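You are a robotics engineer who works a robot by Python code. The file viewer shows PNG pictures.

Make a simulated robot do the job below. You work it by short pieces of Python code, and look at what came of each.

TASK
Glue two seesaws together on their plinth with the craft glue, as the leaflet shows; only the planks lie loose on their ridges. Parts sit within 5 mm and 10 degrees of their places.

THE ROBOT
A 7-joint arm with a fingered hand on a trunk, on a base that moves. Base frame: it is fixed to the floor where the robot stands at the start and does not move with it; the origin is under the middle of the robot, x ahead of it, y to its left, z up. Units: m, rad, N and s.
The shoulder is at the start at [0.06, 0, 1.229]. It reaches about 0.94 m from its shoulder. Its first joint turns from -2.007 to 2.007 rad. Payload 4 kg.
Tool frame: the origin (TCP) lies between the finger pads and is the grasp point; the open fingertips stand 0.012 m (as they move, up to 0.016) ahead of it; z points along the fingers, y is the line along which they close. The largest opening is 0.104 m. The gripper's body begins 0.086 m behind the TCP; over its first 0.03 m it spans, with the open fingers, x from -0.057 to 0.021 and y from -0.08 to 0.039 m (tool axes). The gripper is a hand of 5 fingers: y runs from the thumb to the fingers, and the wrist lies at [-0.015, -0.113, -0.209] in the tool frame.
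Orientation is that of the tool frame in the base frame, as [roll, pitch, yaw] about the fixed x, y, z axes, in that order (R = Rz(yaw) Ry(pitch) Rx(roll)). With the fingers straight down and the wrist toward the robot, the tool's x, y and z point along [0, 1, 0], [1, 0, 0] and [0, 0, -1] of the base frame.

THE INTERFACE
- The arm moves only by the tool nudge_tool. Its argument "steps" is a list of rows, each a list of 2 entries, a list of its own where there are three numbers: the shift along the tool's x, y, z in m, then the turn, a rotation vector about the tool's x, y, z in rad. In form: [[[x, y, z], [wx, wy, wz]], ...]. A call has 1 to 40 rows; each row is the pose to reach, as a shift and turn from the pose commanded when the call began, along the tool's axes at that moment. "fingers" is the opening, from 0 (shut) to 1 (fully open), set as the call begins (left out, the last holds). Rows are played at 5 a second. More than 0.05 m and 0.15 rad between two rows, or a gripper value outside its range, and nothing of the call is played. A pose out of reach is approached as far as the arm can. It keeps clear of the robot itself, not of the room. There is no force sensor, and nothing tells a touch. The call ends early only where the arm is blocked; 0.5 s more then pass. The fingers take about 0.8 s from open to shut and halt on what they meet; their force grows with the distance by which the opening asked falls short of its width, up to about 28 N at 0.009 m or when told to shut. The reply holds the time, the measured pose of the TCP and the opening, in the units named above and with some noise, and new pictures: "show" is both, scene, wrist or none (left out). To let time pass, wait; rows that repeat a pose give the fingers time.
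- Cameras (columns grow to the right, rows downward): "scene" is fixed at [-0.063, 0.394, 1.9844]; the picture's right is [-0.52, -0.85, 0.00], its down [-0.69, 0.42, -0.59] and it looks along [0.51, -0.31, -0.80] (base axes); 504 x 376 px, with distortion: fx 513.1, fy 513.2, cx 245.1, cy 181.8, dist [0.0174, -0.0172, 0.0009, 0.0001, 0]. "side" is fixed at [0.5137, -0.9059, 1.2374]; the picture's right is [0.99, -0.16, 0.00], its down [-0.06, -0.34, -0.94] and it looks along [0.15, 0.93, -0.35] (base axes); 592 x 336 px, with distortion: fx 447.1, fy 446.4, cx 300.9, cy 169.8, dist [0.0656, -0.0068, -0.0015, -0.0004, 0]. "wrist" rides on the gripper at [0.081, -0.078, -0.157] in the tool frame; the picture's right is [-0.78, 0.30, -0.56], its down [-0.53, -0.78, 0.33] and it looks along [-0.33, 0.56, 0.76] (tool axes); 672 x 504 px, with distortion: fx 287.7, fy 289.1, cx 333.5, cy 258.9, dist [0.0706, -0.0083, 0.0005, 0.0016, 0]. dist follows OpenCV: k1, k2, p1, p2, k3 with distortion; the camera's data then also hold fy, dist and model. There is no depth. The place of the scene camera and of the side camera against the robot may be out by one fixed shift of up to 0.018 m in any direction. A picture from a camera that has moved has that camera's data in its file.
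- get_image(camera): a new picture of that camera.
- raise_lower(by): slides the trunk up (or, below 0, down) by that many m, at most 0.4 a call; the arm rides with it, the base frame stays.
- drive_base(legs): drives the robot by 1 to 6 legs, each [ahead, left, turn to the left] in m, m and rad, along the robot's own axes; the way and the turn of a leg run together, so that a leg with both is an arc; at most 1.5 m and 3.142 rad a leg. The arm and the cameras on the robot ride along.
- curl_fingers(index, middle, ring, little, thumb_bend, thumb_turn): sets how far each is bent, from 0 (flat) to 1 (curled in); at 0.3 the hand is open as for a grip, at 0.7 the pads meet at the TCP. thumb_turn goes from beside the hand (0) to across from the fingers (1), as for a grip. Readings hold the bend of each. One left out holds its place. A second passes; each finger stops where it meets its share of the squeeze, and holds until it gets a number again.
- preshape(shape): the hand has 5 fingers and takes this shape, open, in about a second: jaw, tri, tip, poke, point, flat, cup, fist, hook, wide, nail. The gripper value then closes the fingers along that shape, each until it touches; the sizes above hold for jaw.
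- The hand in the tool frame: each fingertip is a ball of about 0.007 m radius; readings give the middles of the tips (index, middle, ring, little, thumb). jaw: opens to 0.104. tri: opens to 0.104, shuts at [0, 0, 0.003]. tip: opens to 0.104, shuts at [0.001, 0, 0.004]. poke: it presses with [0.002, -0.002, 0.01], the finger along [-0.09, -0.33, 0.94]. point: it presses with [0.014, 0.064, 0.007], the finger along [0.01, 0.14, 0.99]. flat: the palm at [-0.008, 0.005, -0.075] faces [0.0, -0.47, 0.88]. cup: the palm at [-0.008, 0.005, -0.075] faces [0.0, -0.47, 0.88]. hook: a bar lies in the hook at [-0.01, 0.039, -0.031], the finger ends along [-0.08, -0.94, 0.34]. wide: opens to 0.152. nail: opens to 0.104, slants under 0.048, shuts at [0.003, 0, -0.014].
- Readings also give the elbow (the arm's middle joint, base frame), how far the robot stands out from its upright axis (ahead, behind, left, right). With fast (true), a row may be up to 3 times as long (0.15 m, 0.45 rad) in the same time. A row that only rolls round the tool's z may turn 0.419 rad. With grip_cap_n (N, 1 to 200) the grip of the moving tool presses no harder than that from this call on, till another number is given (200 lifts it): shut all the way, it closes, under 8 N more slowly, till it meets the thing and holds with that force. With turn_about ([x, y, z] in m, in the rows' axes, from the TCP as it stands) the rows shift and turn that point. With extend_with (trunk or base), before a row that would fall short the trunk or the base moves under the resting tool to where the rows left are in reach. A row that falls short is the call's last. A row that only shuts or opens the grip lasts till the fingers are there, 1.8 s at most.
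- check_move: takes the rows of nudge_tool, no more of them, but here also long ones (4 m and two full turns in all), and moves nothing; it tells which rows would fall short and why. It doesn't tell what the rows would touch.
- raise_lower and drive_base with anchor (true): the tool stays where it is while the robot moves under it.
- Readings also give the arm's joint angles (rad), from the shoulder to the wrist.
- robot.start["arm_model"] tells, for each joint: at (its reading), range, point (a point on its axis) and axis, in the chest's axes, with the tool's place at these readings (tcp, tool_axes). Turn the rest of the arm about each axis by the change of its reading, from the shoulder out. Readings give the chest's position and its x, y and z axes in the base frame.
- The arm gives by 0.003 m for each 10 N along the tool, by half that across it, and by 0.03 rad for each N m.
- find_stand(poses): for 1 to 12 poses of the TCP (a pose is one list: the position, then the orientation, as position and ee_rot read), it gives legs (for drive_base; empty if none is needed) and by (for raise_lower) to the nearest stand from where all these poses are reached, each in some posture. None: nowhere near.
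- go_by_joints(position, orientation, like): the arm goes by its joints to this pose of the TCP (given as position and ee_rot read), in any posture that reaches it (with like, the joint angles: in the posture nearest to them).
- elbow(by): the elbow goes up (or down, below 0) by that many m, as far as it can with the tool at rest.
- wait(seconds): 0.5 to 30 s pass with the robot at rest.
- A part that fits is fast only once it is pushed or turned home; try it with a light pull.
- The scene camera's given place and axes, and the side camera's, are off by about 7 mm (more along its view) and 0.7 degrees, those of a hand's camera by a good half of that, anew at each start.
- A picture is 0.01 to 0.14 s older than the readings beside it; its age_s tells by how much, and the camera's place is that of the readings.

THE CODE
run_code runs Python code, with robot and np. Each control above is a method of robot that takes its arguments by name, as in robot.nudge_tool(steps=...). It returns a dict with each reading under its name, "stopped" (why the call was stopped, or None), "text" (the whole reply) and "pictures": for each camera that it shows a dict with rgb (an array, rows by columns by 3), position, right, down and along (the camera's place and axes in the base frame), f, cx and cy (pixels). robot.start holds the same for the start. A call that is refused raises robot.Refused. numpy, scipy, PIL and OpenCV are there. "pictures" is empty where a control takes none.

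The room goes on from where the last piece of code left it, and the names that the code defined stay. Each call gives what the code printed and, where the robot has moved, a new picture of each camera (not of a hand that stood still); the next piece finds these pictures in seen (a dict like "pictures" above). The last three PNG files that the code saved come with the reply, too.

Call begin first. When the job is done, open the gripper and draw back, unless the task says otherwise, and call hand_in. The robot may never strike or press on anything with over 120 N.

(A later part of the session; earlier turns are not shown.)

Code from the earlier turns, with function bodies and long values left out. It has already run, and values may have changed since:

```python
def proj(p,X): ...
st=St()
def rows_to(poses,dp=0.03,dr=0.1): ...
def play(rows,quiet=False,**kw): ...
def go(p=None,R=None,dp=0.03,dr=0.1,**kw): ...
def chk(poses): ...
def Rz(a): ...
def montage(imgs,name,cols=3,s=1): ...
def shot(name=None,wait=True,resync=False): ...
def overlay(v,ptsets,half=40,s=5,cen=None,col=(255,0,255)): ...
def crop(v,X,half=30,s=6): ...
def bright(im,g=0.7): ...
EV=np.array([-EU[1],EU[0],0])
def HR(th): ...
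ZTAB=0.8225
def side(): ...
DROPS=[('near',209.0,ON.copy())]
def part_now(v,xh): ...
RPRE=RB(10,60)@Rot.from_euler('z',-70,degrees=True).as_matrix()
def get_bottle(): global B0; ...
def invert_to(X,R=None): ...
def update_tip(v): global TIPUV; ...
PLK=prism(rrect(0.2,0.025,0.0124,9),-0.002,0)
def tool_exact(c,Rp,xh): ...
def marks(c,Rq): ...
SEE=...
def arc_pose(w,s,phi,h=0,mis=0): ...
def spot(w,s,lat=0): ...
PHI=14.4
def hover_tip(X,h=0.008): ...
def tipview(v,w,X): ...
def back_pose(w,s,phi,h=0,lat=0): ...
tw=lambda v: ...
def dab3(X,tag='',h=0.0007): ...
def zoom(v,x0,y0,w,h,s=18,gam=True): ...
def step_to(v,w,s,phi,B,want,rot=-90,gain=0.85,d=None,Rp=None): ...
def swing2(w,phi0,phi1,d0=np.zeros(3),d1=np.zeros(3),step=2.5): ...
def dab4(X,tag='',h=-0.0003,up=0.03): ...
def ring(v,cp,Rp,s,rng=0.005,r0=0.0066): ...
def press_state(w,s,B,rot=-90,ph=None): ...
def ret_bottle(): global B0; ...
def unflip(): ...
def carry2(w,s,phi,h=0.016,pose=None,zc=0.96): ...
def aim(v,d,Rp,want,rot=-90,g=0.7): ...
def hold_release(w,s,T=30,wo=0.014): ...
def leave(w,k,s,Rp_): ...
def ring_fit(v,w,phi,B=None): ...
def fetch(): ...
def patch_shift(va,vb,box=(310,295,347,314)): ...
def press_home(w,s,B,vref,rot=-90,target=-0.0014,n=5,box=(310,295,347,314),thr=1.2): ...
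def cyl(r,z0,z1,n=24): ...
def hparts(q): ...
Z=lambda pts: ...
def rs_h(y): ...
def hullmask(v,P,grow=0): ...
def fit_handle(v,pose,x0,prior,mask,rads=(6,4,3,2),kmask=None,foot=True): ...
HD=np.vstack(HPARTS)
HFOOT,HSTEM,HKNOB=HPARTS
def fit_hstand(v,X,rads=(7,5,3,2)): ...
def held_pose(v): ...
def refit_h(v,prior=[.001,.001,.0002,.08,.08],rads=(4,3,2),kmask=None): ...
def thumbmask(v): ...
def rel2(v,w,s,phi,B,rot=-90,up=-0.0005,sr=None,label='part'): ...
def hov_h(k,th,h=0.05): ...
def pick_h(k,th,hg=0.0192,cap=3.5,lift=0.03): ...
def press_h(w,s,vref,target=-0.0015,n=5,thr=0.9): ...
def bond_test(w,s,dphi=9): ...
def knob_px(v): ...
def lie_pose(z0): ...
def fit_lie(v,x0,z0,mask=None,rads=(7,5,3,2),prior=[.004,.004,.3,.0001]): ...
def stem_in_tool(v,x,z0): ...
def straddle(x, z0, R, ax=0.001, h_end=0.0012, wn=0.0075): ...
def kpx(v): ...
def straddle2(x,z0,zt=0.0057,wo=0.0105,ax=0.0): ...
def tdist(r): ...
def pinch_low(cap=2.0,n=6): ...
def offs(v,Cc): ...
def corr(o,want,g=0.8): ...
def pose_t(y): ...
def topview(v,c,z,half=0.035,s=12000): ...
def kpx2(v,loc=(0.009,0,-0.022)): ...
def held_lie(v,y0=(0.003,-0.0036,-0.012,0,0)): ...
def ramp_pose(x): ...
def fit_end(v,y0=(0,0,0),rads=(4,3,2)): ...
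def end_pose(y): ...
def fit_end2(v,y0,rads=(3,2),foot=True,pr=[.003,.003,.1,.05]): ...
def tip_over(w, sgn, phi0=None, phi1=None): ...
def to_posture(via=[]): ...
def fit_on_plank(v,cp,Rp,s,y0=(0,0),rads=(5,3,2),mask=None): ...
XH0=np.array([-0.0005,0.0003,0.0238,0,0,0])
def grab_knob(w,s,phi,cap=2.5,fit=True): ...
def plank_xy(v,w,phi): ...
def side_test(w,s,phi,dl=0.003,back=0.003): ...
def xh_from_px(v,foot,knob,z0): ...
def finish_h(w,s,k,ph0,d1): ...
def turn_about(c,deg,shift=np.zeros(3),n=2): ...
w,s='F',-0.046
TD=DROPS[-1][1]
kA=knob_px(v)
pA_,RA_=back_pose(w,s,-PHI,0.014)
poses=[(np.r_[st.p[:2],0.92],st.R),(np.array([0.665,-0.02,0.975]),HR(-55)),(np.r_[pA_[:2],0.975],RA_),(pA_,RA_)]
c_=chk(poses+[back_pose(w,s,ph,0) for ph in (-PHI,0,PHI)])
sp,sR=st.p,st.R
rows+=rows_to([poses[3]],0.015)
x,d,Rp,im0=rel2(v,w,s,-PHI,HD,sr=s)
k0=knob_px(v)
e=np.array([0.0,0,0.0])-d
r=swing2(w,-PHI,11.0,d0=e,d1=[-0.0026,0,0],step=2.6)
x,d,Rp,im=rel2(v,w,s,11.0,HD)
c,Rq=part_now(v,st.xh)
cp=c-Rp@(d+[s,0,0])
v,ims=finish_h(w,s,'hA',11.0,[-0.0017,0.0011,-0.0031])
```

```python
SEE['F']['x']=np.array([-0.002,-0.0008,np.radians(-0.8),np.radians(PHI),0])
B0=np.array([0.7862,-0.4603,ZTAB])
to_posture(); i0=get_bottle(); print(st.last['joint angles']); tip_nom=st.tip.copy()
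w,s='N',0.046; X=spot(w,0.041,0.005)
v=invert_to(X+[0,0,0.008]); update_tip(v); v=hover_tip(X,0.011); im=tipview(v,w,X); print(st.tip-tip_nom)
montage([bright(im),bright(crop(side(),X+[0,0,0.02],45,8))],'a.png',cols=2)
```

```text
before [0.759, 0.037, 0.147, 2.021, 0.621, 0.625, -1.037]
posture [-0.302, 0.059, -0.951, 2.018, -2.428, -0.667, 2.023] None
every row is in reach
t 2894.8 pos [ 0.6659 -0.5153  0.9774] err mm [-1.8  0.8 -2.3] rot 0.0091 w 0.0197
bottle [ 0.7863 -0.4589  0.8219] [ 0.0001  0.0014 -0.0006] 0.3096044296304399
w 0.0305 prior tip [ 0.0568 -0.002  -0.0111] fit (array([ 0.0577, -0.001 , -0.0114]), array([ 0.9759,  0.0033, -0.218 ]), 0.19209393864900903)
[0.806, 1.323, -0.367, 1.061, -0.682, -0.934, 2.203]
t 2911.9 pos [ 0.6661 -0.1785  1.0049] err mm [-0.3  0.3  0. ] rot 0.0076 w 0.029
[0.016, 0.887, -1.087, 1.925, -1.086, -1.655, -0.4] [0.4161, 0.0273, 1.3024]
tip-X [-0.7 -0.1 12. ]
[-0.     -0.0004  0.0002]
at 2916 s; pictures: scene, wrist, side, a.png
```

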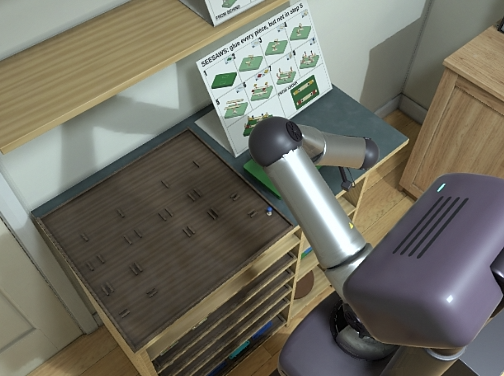

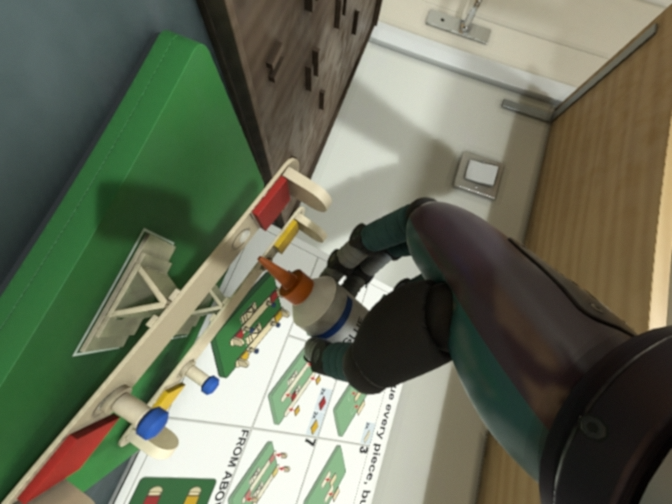

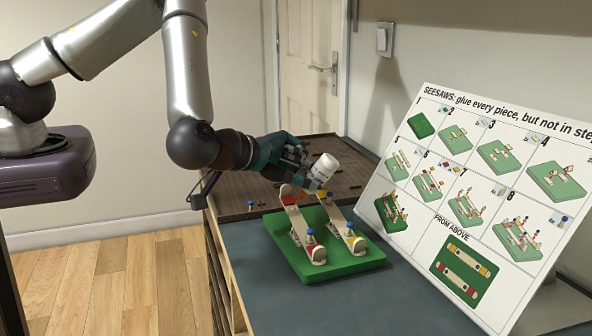

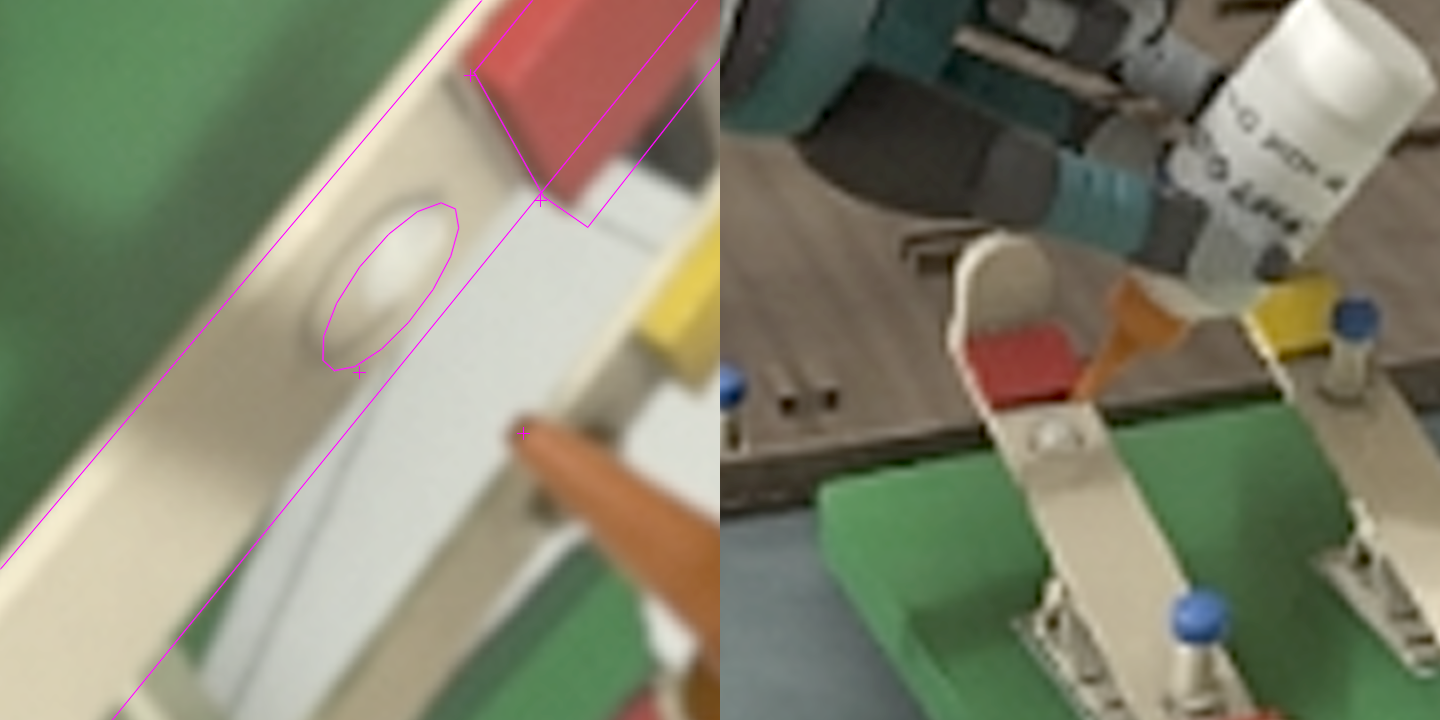

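```python
vold=v; ims,v=dab4(X+0.0007*EV,'N left handle 2',h=-0.0017); TD=DROPS[-1][1]; montage([bright(i) for i in ims],'a.png',cols=3)
```

```text
dab N left handle 2 2919.6 off mm [ 1.6 -0.8 -1.4]
at 2922 s; pictures: scene, wrist, side, a.png
```

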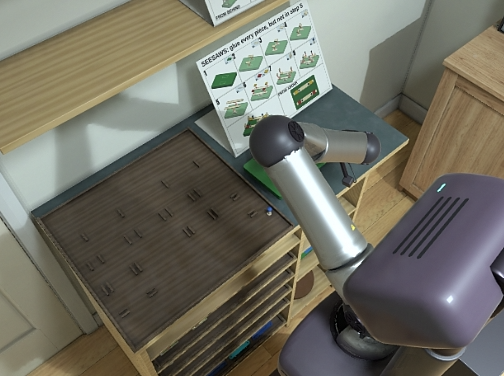

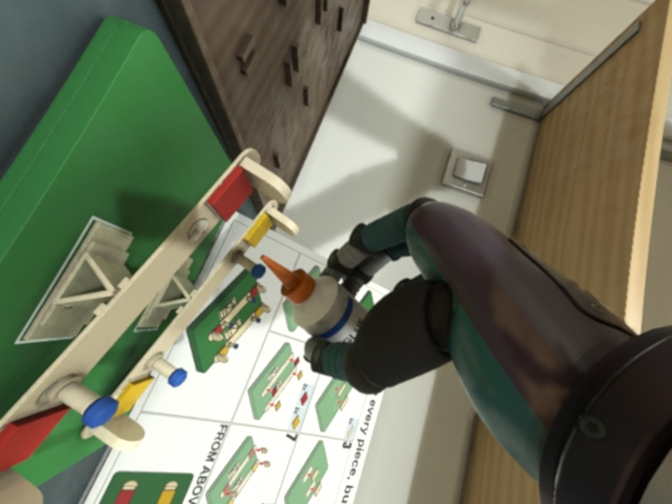

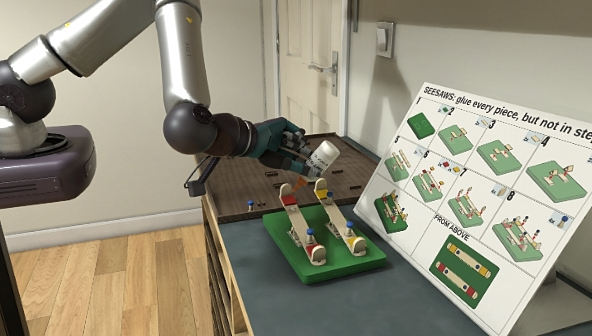

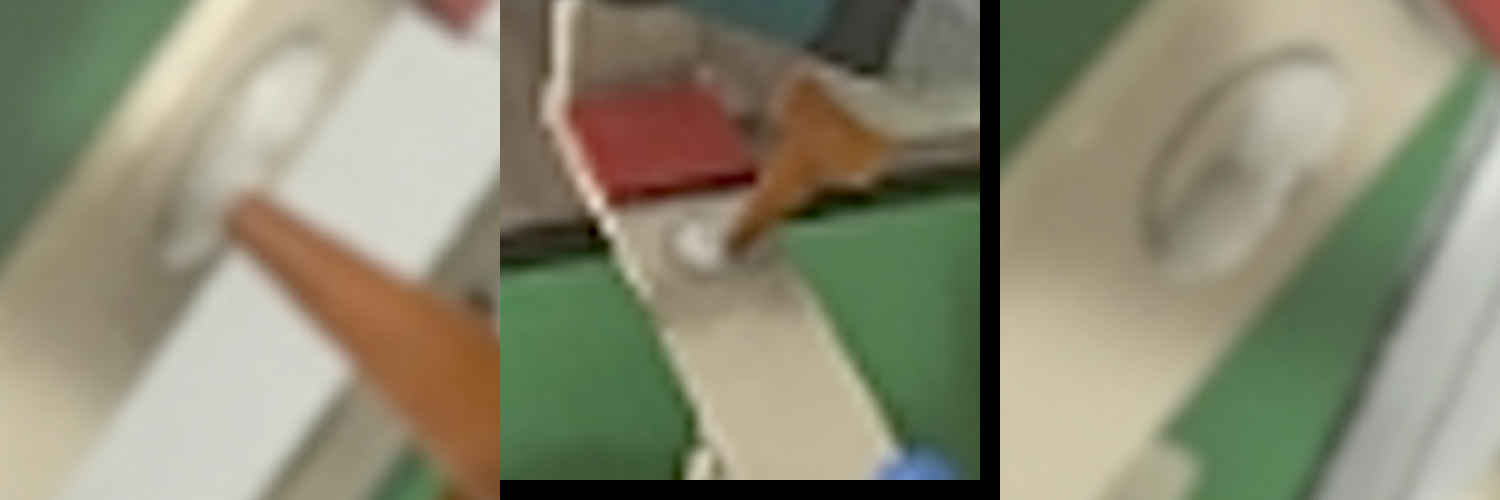

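```python
ib=ret_bottle()
k='hD'; th=25; hv,Rh=hov_h(k,th,h=0.055)
st.last=robot.preshape(shape='tri')
path=[(np.array([0.60,-0.25,1.03]),RPRE),(np.r_[hv[:2]+[-0.003,0.006],0.965],Rh),(hv,Rh)]
c=chk(path+[(hv-[0,0,0.033],Rh),(hv+[0,0,0.07],Rh),back_pose(w,s,PHI,0.09),back_pose(w,s,PHI,0.0),back_pose(w,s,-PHI,0.0)]); assert c.startswith('every'),c
rows=rows_to(path[:2],0.045,0.14); sp,sR=st.p,st.R; st.p,st.R=path[1]; rows+=rows_to(path[2:],0.022); st.p,st.R=sp,sR
r=play(rows,fingers=0.026/0.104,quiet=True); assert st.ok
ims,v=pick_h(k,th,hg=0.0203,cap=2.5,lift=0.03); print(st.last['joint angles'])
montage(ims,'a.png',cols=5)
```

```text
base [ 0.7896 -0.462   0.833 ] axis [-0.0313 -0.0053  0.9995] e 0.19048743697207193
bottle at [ 0.7839 -0.4618  0.8222] [-0.0007  0.0002  1.    ] 0.3418737737429751 t 2932.9
Traceback (most recent call last):
  File "code365", line 5, in <module>
    c=chk(path+[(hv-[0,0,0.033],Rh),(hv+[0,0,0.07],Rh),back_pose(w,s,PHI,0.09),back_pose(w,s,PHI,0.0),back_pose(w,s,-PHI,0.0)]); assert c.startswith('every'),c
                                                                                                                                        ~~~~~~~~~~~~^^^^^^^^^
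AssertionError: would fall short: row 6, 7, 8 (row 6: joint 7 at its end (1 is at the shoulder); short by 0.031 m and 0.367 rad; another posture of the arm reaches the last pose; with extend_with the robot looks for a place from which the rows are in reach)
fingertips at the last pose, as now bent (base frame): [[0.643, -0.215, 0.898], [0.627, -0.219, 0.897], [0.595, -0.143, 0.933], [0.584, -0.142, 0.939], [0.614, -0.106, 0.862]]
at 2935 s; pictures: scene, wrist, side
```

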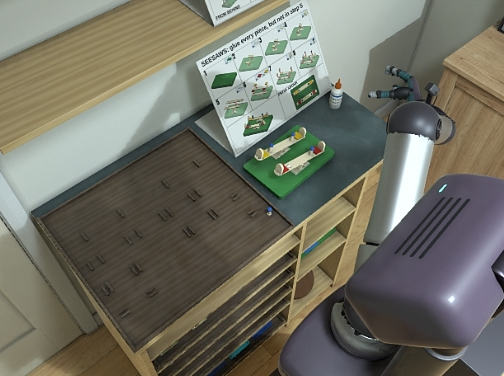

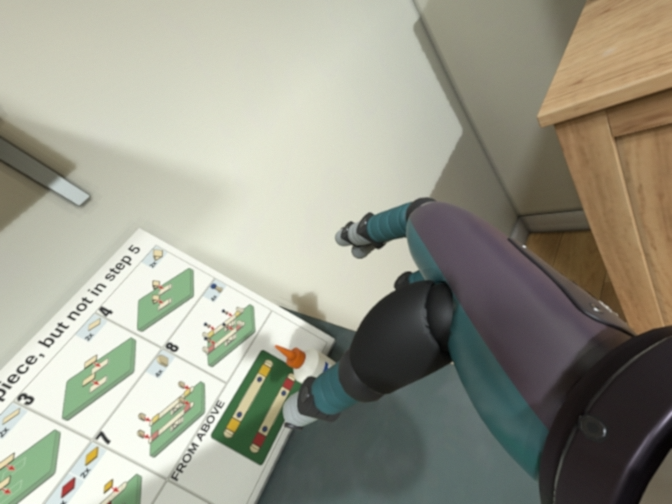

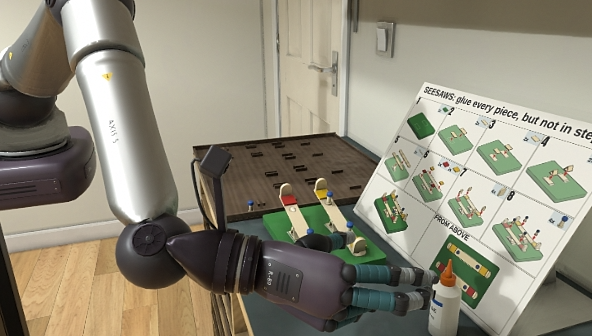

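```python
st.xh=XH0.copy()
def pose_d(w,s,phi,h,dl):
    X_,Rq=arc_pose(w,s,phi,h); return tool_exact(X_,Rq@Rz(-90+dl),st.xh)
for th in (25,10,0):
  for via in (0,1):
    for dl in (0,30,50):
        hv,Rh=hov_h(k,th,h=0.055)
        path=[(np.array([0.60,-0.25,1.03]),RPRE)]+([(np.array([0.58,0.03,0.95]),HR(-20))] if via else [])+[(np.r_[hv[:2],0.965 if not via else 0.92],Rh),(hv,Rh)]
        c=chk(path+[(hv-[0,0,0.033],Rh),(hv+[0,0,0.07],Rh),pose_d(w,s,PHI,0.09,dl),pose_d(w,s,PHI,0.0,dl),pose_d(w,s,-PHI,0.0,dl)]); print(th,via,dl,c.split('\n')[0][:110])
        if c.startswith('every'): break
```

```text
25 0 0 would fall short: row 6, 7, 8 (row 6: joint 7 at its end (1 is at the shoulder); short by 0.031 m and 0.367 ra
25 0 30 every row is in reach
25 1 0 every row is in reach
10 0 0 every row is in reach
10 1 0 every row is in reach
0 0 0 would fall short: row 6, 7, 8 (row 6: joint 7 at its end (1 is at the shoulder); short by 0.042 m and 0.384 ra
0 0 30 every row is in reach
0 1 0 every row is in reach
at 2935 s; pictures: scene, wrist, side
```

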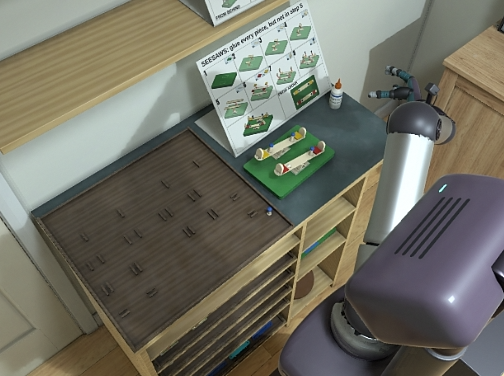

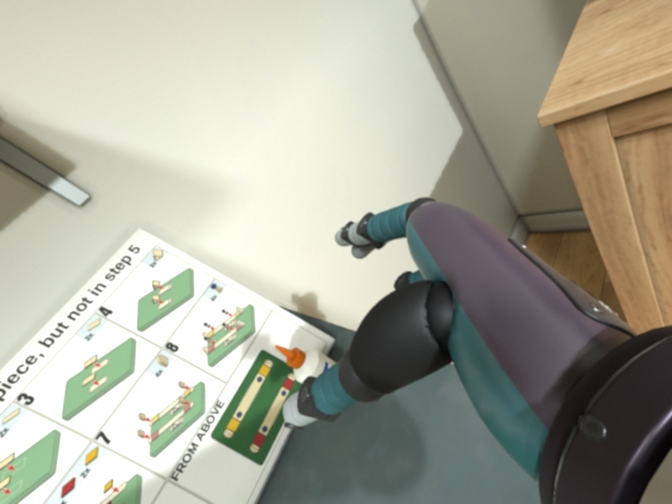

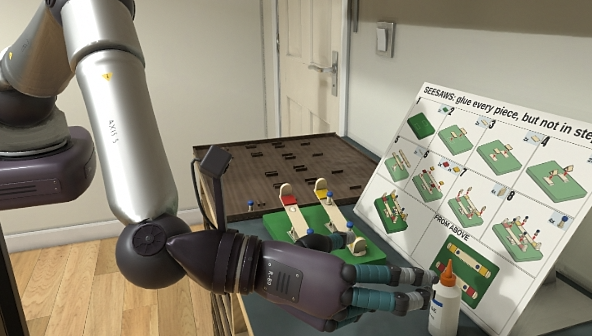

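```python
th=25; hv,Rh=hov_h(k,th,h=0.052)
path=[(np.array([0.60,-0.25,1.03]),RPRE),(np.array([0.58,0.03,0.95]),HR(-20)),(np.r_[hv[:2],0.91],Rh),(hv,Rh)]
rows=rows_to(path[:3],0.045,0.14); sp,sR=st.p,st.R; st.p,st.R=path[2]; rows+=rows_to(path[3:],0.016); st.p,st.R=sp,sR
r=play(rows,fingers=0.026/0.104,quiet=True); assert st.ok
ims,v=pick_h(k,th,hg=0.0203,cap=2.5,lift=0.03); print(st.last['joint angles'],v['clock']-TD)
montage(ims,'a.png',cols=5)
```

```text
hD seen [0.2 1.2] [(35, 0.13, 0.18), (20, 0.27, 0.27)] [  9.4  18.5   4.8  -7.7  19.8   4.4   0.8 -21.4   3.1]
open: base in tool [-0.1  1.3 23.8] [(39, 0.31, 0.35), (23, 0.12, 0.4)]
closed w 0.0071 tips [ 9.5 10.9  4.1 -8.   9.7  3.6 -0.7 -9.3  2.6] base z 23.6
in hand [-0.2  0.4 23.7] [4.4 0.4] [(29, -0.07, 0.36), (17, 0.09, 0.12)] tips [  7.5  10.1   3.2  -0.5 -11.2   3.1]
[  7.5  10.1   3.2  -8.    9.7   3.6  -0.5 -11.2   3.1] 2947.2
[1.293, 0.679, 0.927, 2.175, -0.588, 0.077, -0.304] 27.59999999999991
at 2947 s; pictures: scene, wrist, side, a.png
```

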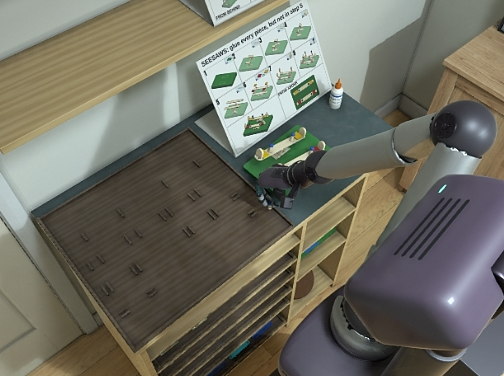

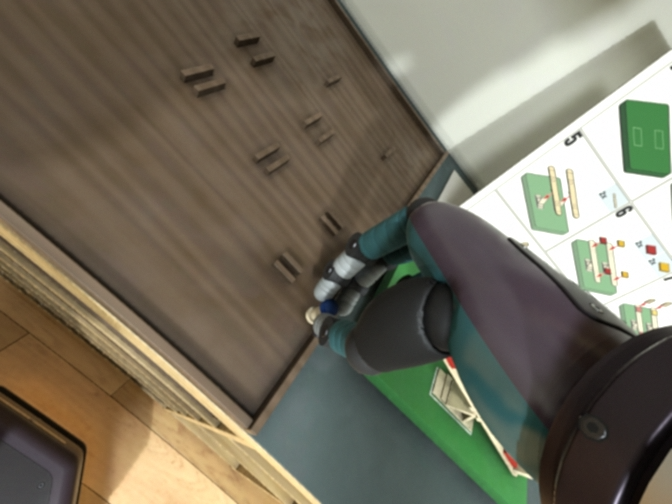

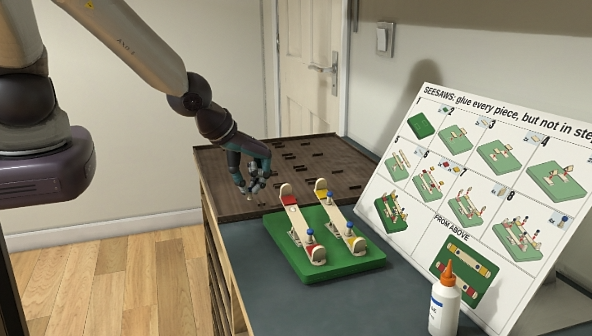

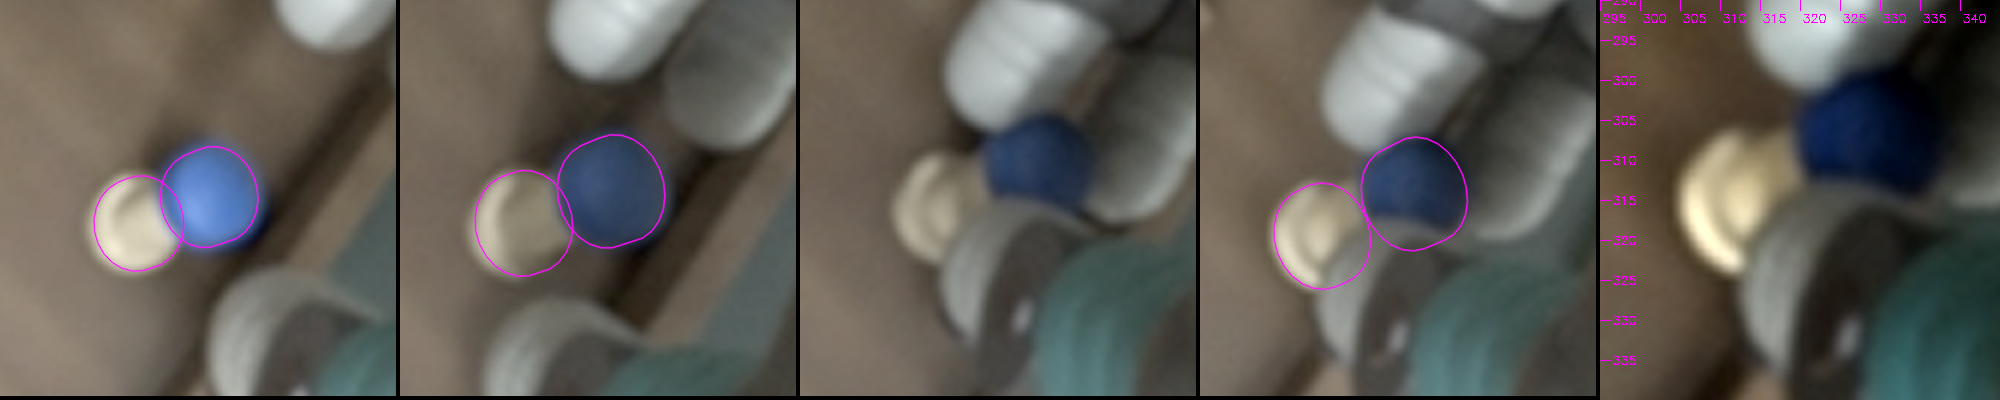

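```python
kA=knob_px(v); pA_,RA_=back_pose(w,s,PHI,0.014)
poses=[(np.r_[st.p[:2]+[0.004,0.004],0.955],st.R),(np.r_[pA_[:2],0.978],RA_),(pA_,RA_)]
rows=rows_to(poses[:2],0.04,0.13); sp,sR=st.p,st.R; st.p,st.R=poses[1]; rows+=rows_to([poses[2]],0.015); st.p,st.R=sp,sR
c_=chk(rows+[back_pose(w,s,ph,0) for ph in (PHI,7,0,-7,-PHI)]); print(len(rows),c_.split('\n')[0]); assert c_.startswith('every'),c_
r=play(rows,quiet=True); assert st.ok; print(r['joint angles']); v=shot(resync=True); print('knob',kA,knob_px(v))
x,d,Rp,im=rel2(v,w,s,PHI,HD); print(v['clock'],'age',v['clock']-TD); c,Rq=part_now(v,st.xh)
montage([bright(im),bright(overlay(v,[HKNOB@Rq.T+c,HFOOT@Rq.T+c],25,11))],'a.png',cols=3)
```

```text
22 every row is in reach
[0.319, 0.59, -0.065, 1.691, -0.595, 0.775, 1.606]
knob (array([328.8263, 306.7081]), np.float64(173.25)) (array([330.6654, 307.1633]), np.float64(230.1875))
N along -2.1 across 0.7 yaw -1.3 tilt 14.4 up -0.0 [(50, 0.16)]
   part t 2953: along 1.3 across 0.8 up 14.5 | roll 0.2 pitch 0.2 yaw 0.1 | ring -0.2 -0.2 0.10
2952.6 age 33.0
at 2953 s; pictures: scene, wrist, side, a.png
```

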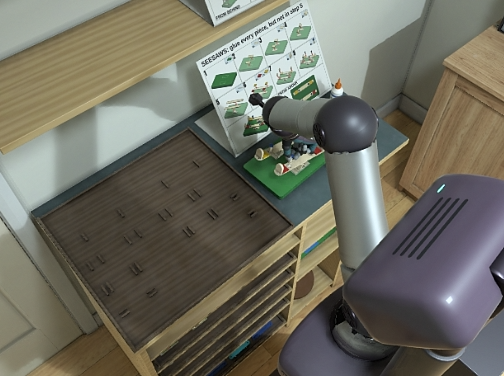

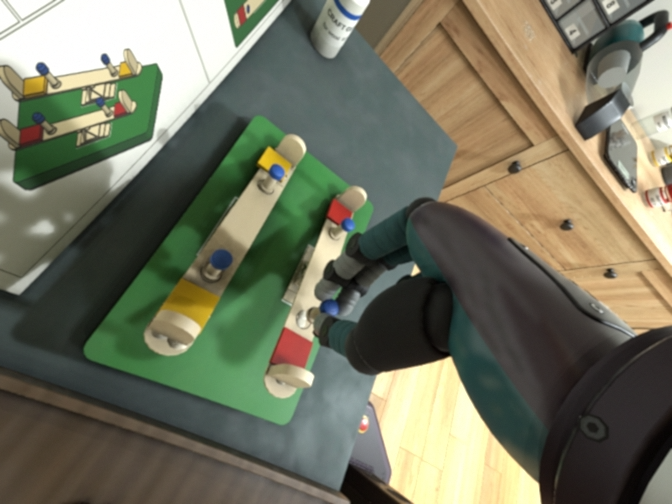

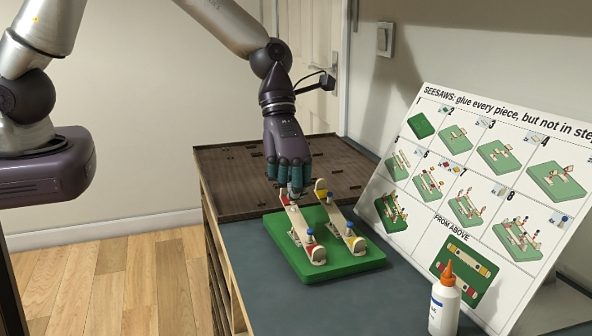

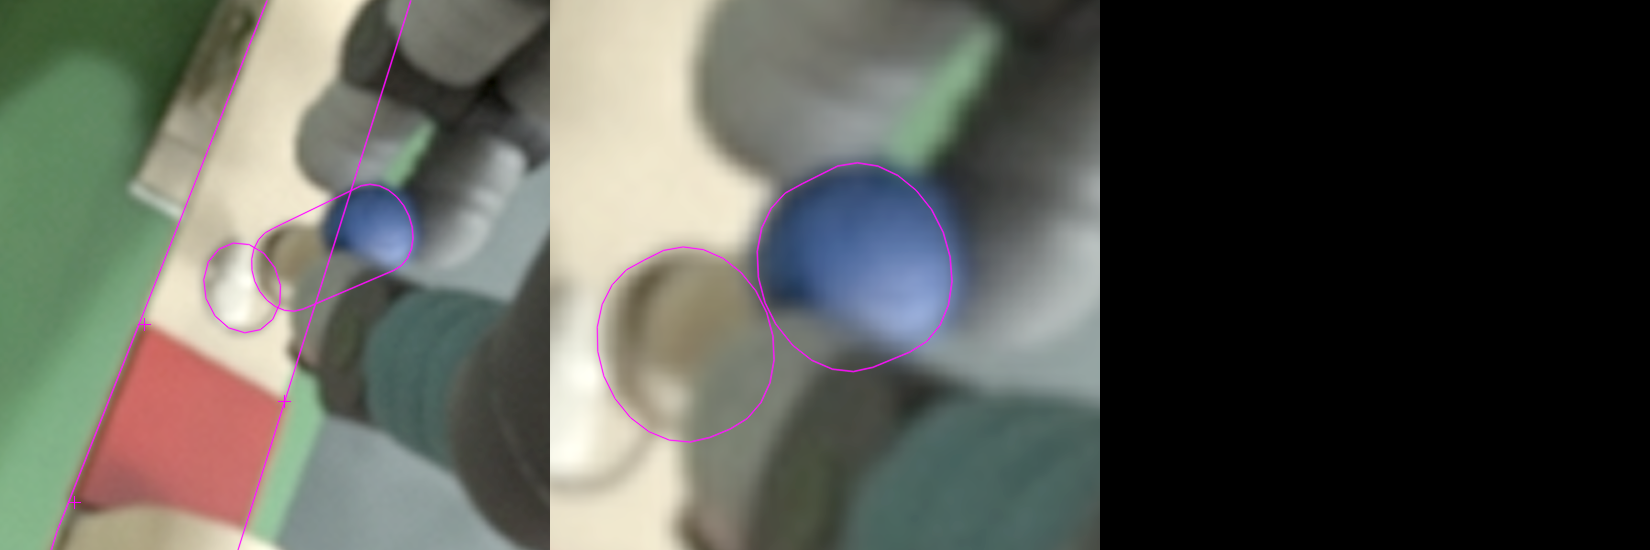

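```python
v=aim(v,d,Rp,[-0.001,0,0.004]); x,d,Rp,im0=rel2(v,w,s,PHI,HD,sr=s); k0=knob_px(v)
e=np.array([-0.001,0,0.0])-d; e[:2]*=0.85; e[:2]=np.clip(e[:2],-0.0015,0.0015)
r=swing2(w,PHI,-11.0,d0=e,d1=[0.0026,0,0],step=2.6); SEE[w]['x'][0]=0.0006; v=shot(); x,d,Rp,im=rel2(v,w,s,-11.0,HD); print('knob',np.round(knob_px(v)[0]-k0[0],2),v['clock']-TD,np.round(v['tips'][[0,4]].ravel()*1000,1))
c,Rq=part_now(v,st.xh); cp=c-Rp@(d+[s,0,0])
montage([bright(im0),bright(overlay(v,[HD@Rq.T+c,PLK@Rp.T+cp]+marks(cp,Rp),35,8,cen=proj(v,c)[0])),bright(overlay(v,[PLK@Rp.T+cp]+marks(cp,Rp),35,8,cen=proj(v,cp-0.046*Rp[:,0])[0]))],'a.png',cols=3)
```

```text
N along -2.8 across 0.8 yaw -1.2 tilt 14.4 up -0.0 [(50, 0.19)]
   part t 2954: along -1.9 across 0.6 up 4.9 | roll 0.1 pitch 0.1 yaw 0.1 | ring -0.2 -0.2 0.07
N along 2.6 across 1.6 yaw -3.2 tilt -11.0 up -0.0 [(82, 0.32)]
   part t 2958: along -2.0 across -2.0 up -2.8 | roll -0.6 pitch -0.1 yaw 2.1 | ring -2.2 0.4 0.09
knob [-1.33 -0.95] 38.59999999999991 [  7.5  10.1   3.2  -0.5 -11.2   3.1]
at 2958 s; pictures: scene, wrist, side, a.png
```

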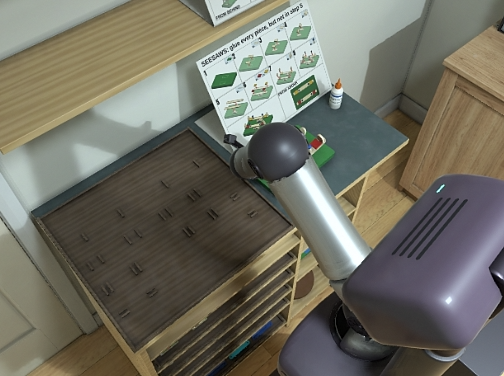

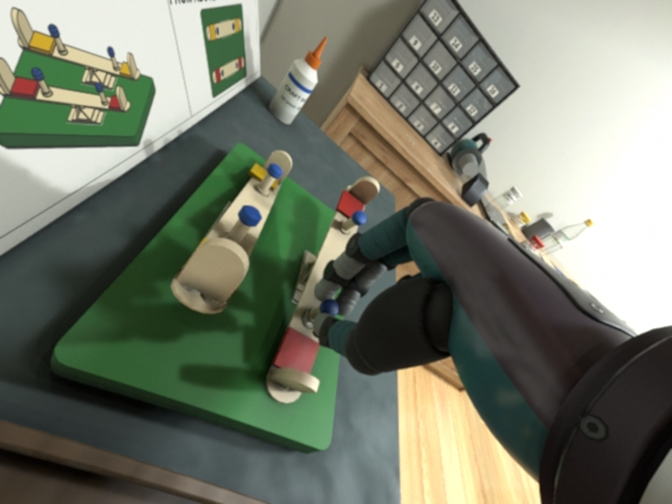

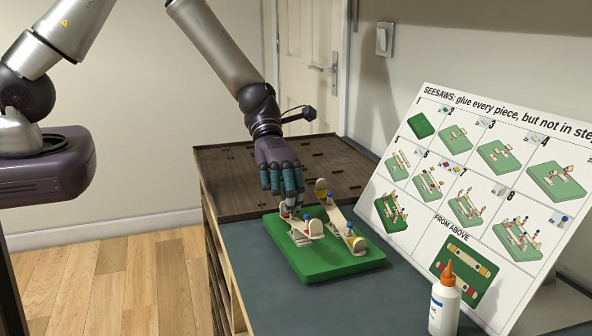

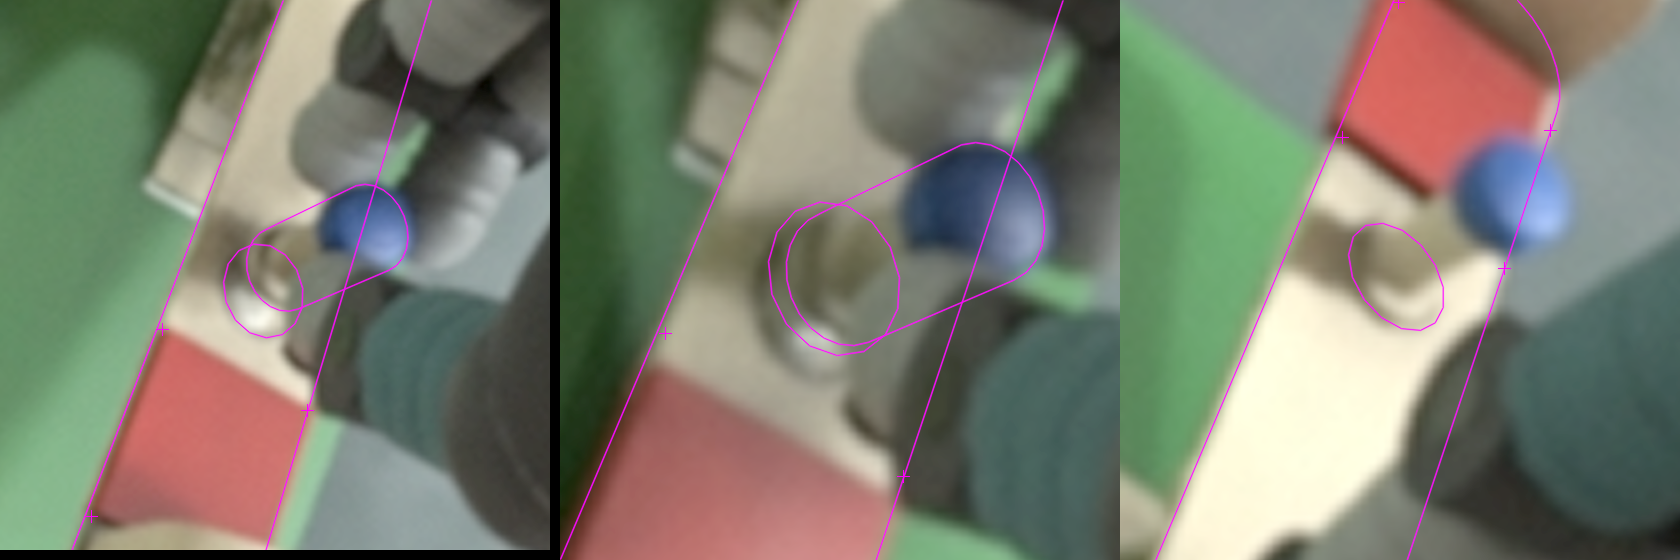

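```python
SEE[w]['x'][:3]=[0.002,0.001,np.radians(-1.5)]
x,d,Rp,im0=rel2(v,w,s,-PHI,HD,sr=s)
v=aim(v,d,Rp,[-0.0007,0,0.0008],g=0.9); x,d,Rp,im=rel2(v,w,s,-PHI,HD,sr=s); print(v['clock']-TD); c,Rq=part_now(v,st.xh); cp=c-Rp@(d+[s,0,0])
montage([bright(im0),bright(overlay(v,[HD@Rq.T+c,PLK@Rp.T+cp]+marks(cp,Rp),35,8,cen=proj(v,c)[0])),zoom(v,285,285,62,62,9)],'a.png',cols=3)
```

```text
N along 1.6 across 1.5 yaw -1.6 tilt -14.4 up 0.0 [(66, 0.28)]
   part t 2958: along -2.8 across -1.1 up -0.2 | roll -0.3 pitch -3.5 yaw 0.5 | ring -0.4 0.0 0.12
N along 0.7 across 0.6 yaw -1.3 tilt -14.4 up 0.0 [(62, 0.3)]
   part t 2959: along -0.7 across 1.2 up 2.8 | roll 0.1 pitch -0.2 yaw -0.3 | ring -0.6 0.2 0.07
39.70000000000027
at 2959 s; pictures: scene, wrist, side, a.png
```

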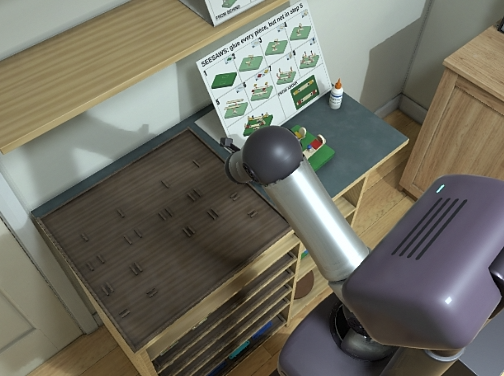

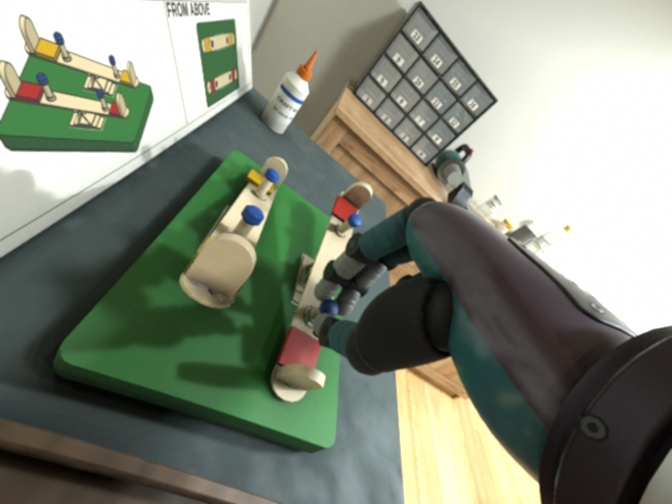

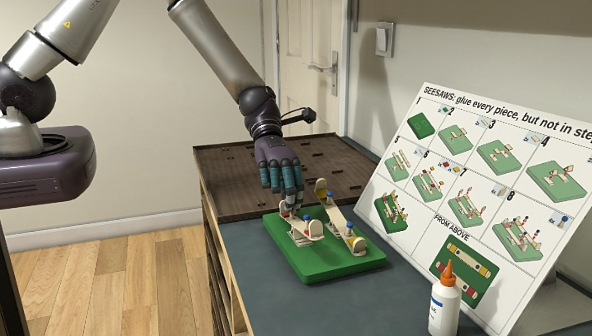

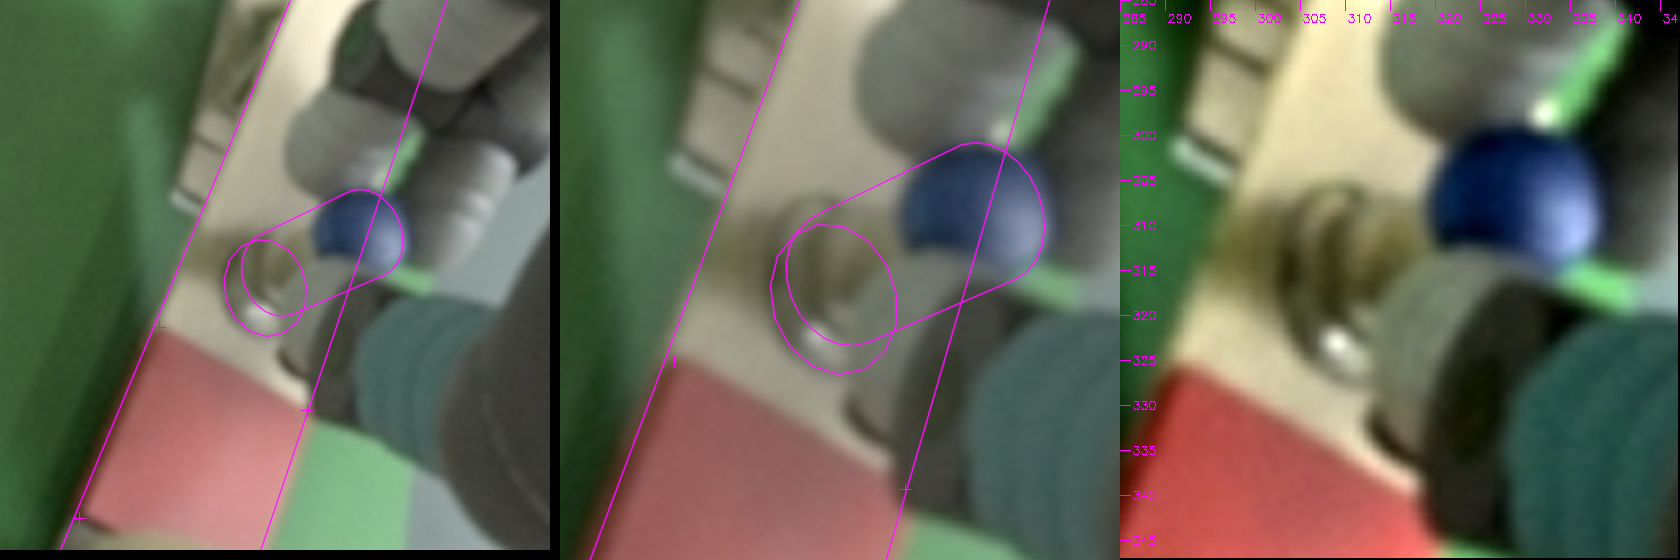

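```python
vref=v; k0=knob_px(vref)[0]; ims=[zoom(vref,290,285,60,55,8)]
go(st.p+Rp@np.array([0.0011,0.0005,-0.0026]),dp=0.0015,quiet=True)
for i in range(4):
    v,d,h,Rp_,im=press_state(w,s,HD); ims.append(zoom(v,290,285,60,55,8)); sh=knob_px(v)[0]-k0; print('   knob shift',np.round(sh,2),v['clock']-TD)
    if np.linalg.norm(sh)>0.7 or h[2]<-0.0022 or i==3: break
    go(st.p-Rp_[:,2]*0.001,quiet=True)
v=leave(w,'hD',s,Rp_); SEE[w]['x'][3]=np.radians(-PHI); ims.append(bright(crop(v,spot(w,s)+[0,0,0.01],30,8)))
montage(ims[-4:],'a.png',cols=4)
```

```text
N along 2.1 across 2.3 yaw -1.5 tilt -14.4 up -0.0 [(66, 0.31)]
   part t 2961: along -1.1 across 0.8 up 0.2 | roll 0.0 pitch -0.3 yaw -0.1 | ring 0.2 0.6 0.08
   over rest [-0.6 -1.5 -0.3] err [-1.7 -1.6  0. ] tips [  7.5  10.1   3.2  -0.5 -11.2   3.1]
   knob shift [ 1.26 -0.31] 41.0
at 2966 s; pictures: scene, wrist, side, a.png
```

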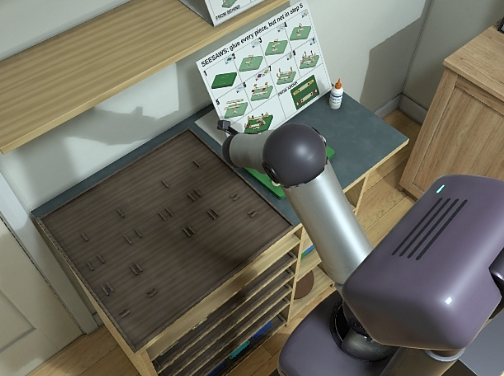

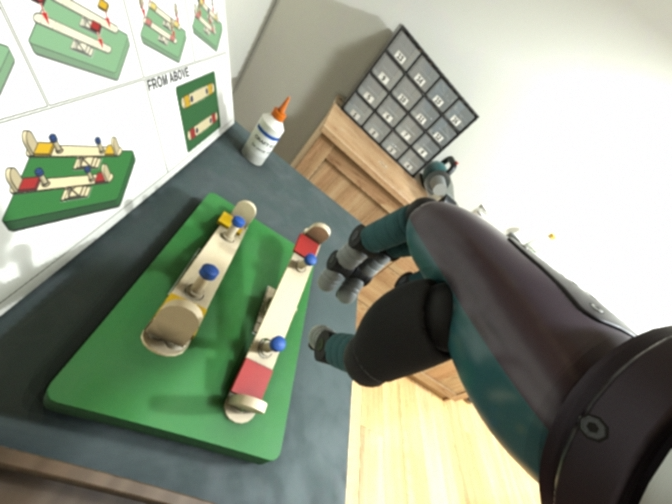

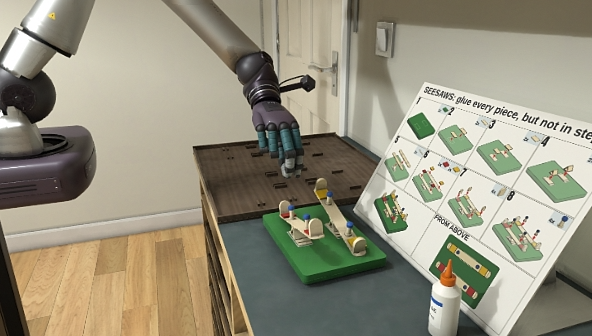

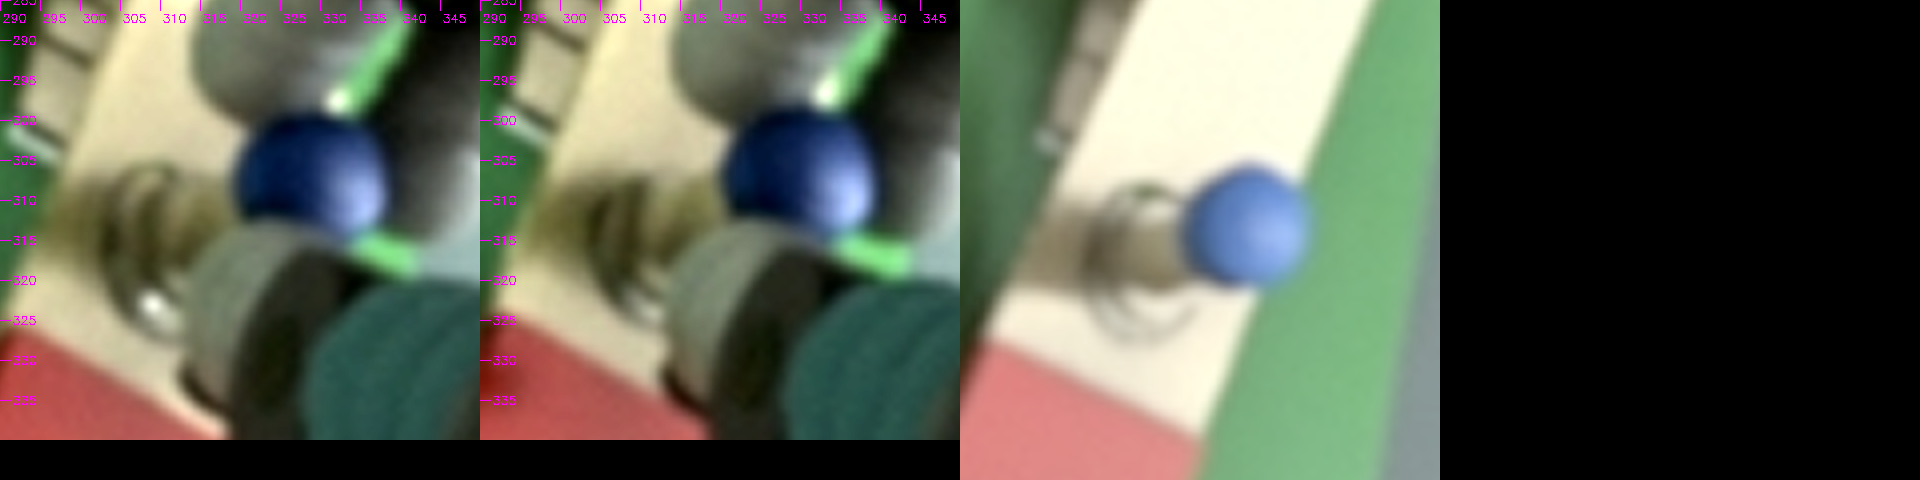

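```python
st.last=robot.wait(seconds=30); st.last=robot.wait(seconds=8); SEE[w]['x'][:3]=[0.0018,0.0015,np.radians(-1.5)]
v=shot(resync=True); x,cp,Rp,rs=ring_fit(v,w,-PHI); y,rms,M=fit_on_plank(v,cp,Rp,s); print('handle along, across',np.round([y[0]*1000,-y[1]*1000],1),rms)
v=grab_knob(w,s,-PHI); st.p,st.R=v['p'].copy(),v['R'].copy(); swing2(w,-PHI,-5.5,d1=[-0.0008,0,0],step=2.3); v=shot()
ims=side_test(w,s,-5.5,-0.0035,-0.002); montage(ims,'a.png',cols=3)
```

```text
N along 1.6 across 1.3 yaw -1.8 tilt -14.3 up 0.0 [(84, 0.13)]
   rings [(np.float64(-5.0), np.float64(-1.8), 0.06), (np.float64(-1.8), np.float64(-0.6), 0.1)]
handle along, across [-1.9 -1. ] [(34, -0.26, 0.3), (0, 0, 0)]
knob at [-0.6  1.9] [(36, 0.13, 0.4), (0, 0, 0)]
off in tool [0.7 0.6 0.7]
[  8.9   9.1   3.9  -8.3   7.3   2.5  -0.5 -11.9   2.7]
N along 0.2 across 0.6 yaw -1.0 tilt -5.5 up 0.0 [(61, 0.3)]
N along 0.4 across -0.4 yaw 1.2 tilt -5.5 up 0.0 [(58, 0.22)]
hand moved -2.9 plank at handle moved -2.8 knob px [0.22 0.03]
N along 1.3 across 0.3 yaw -1.7 tilt -5.5 up 0.0 [(64, 0.26)]
at 3014 s; pictures: scene, wrist, side, a.png
```

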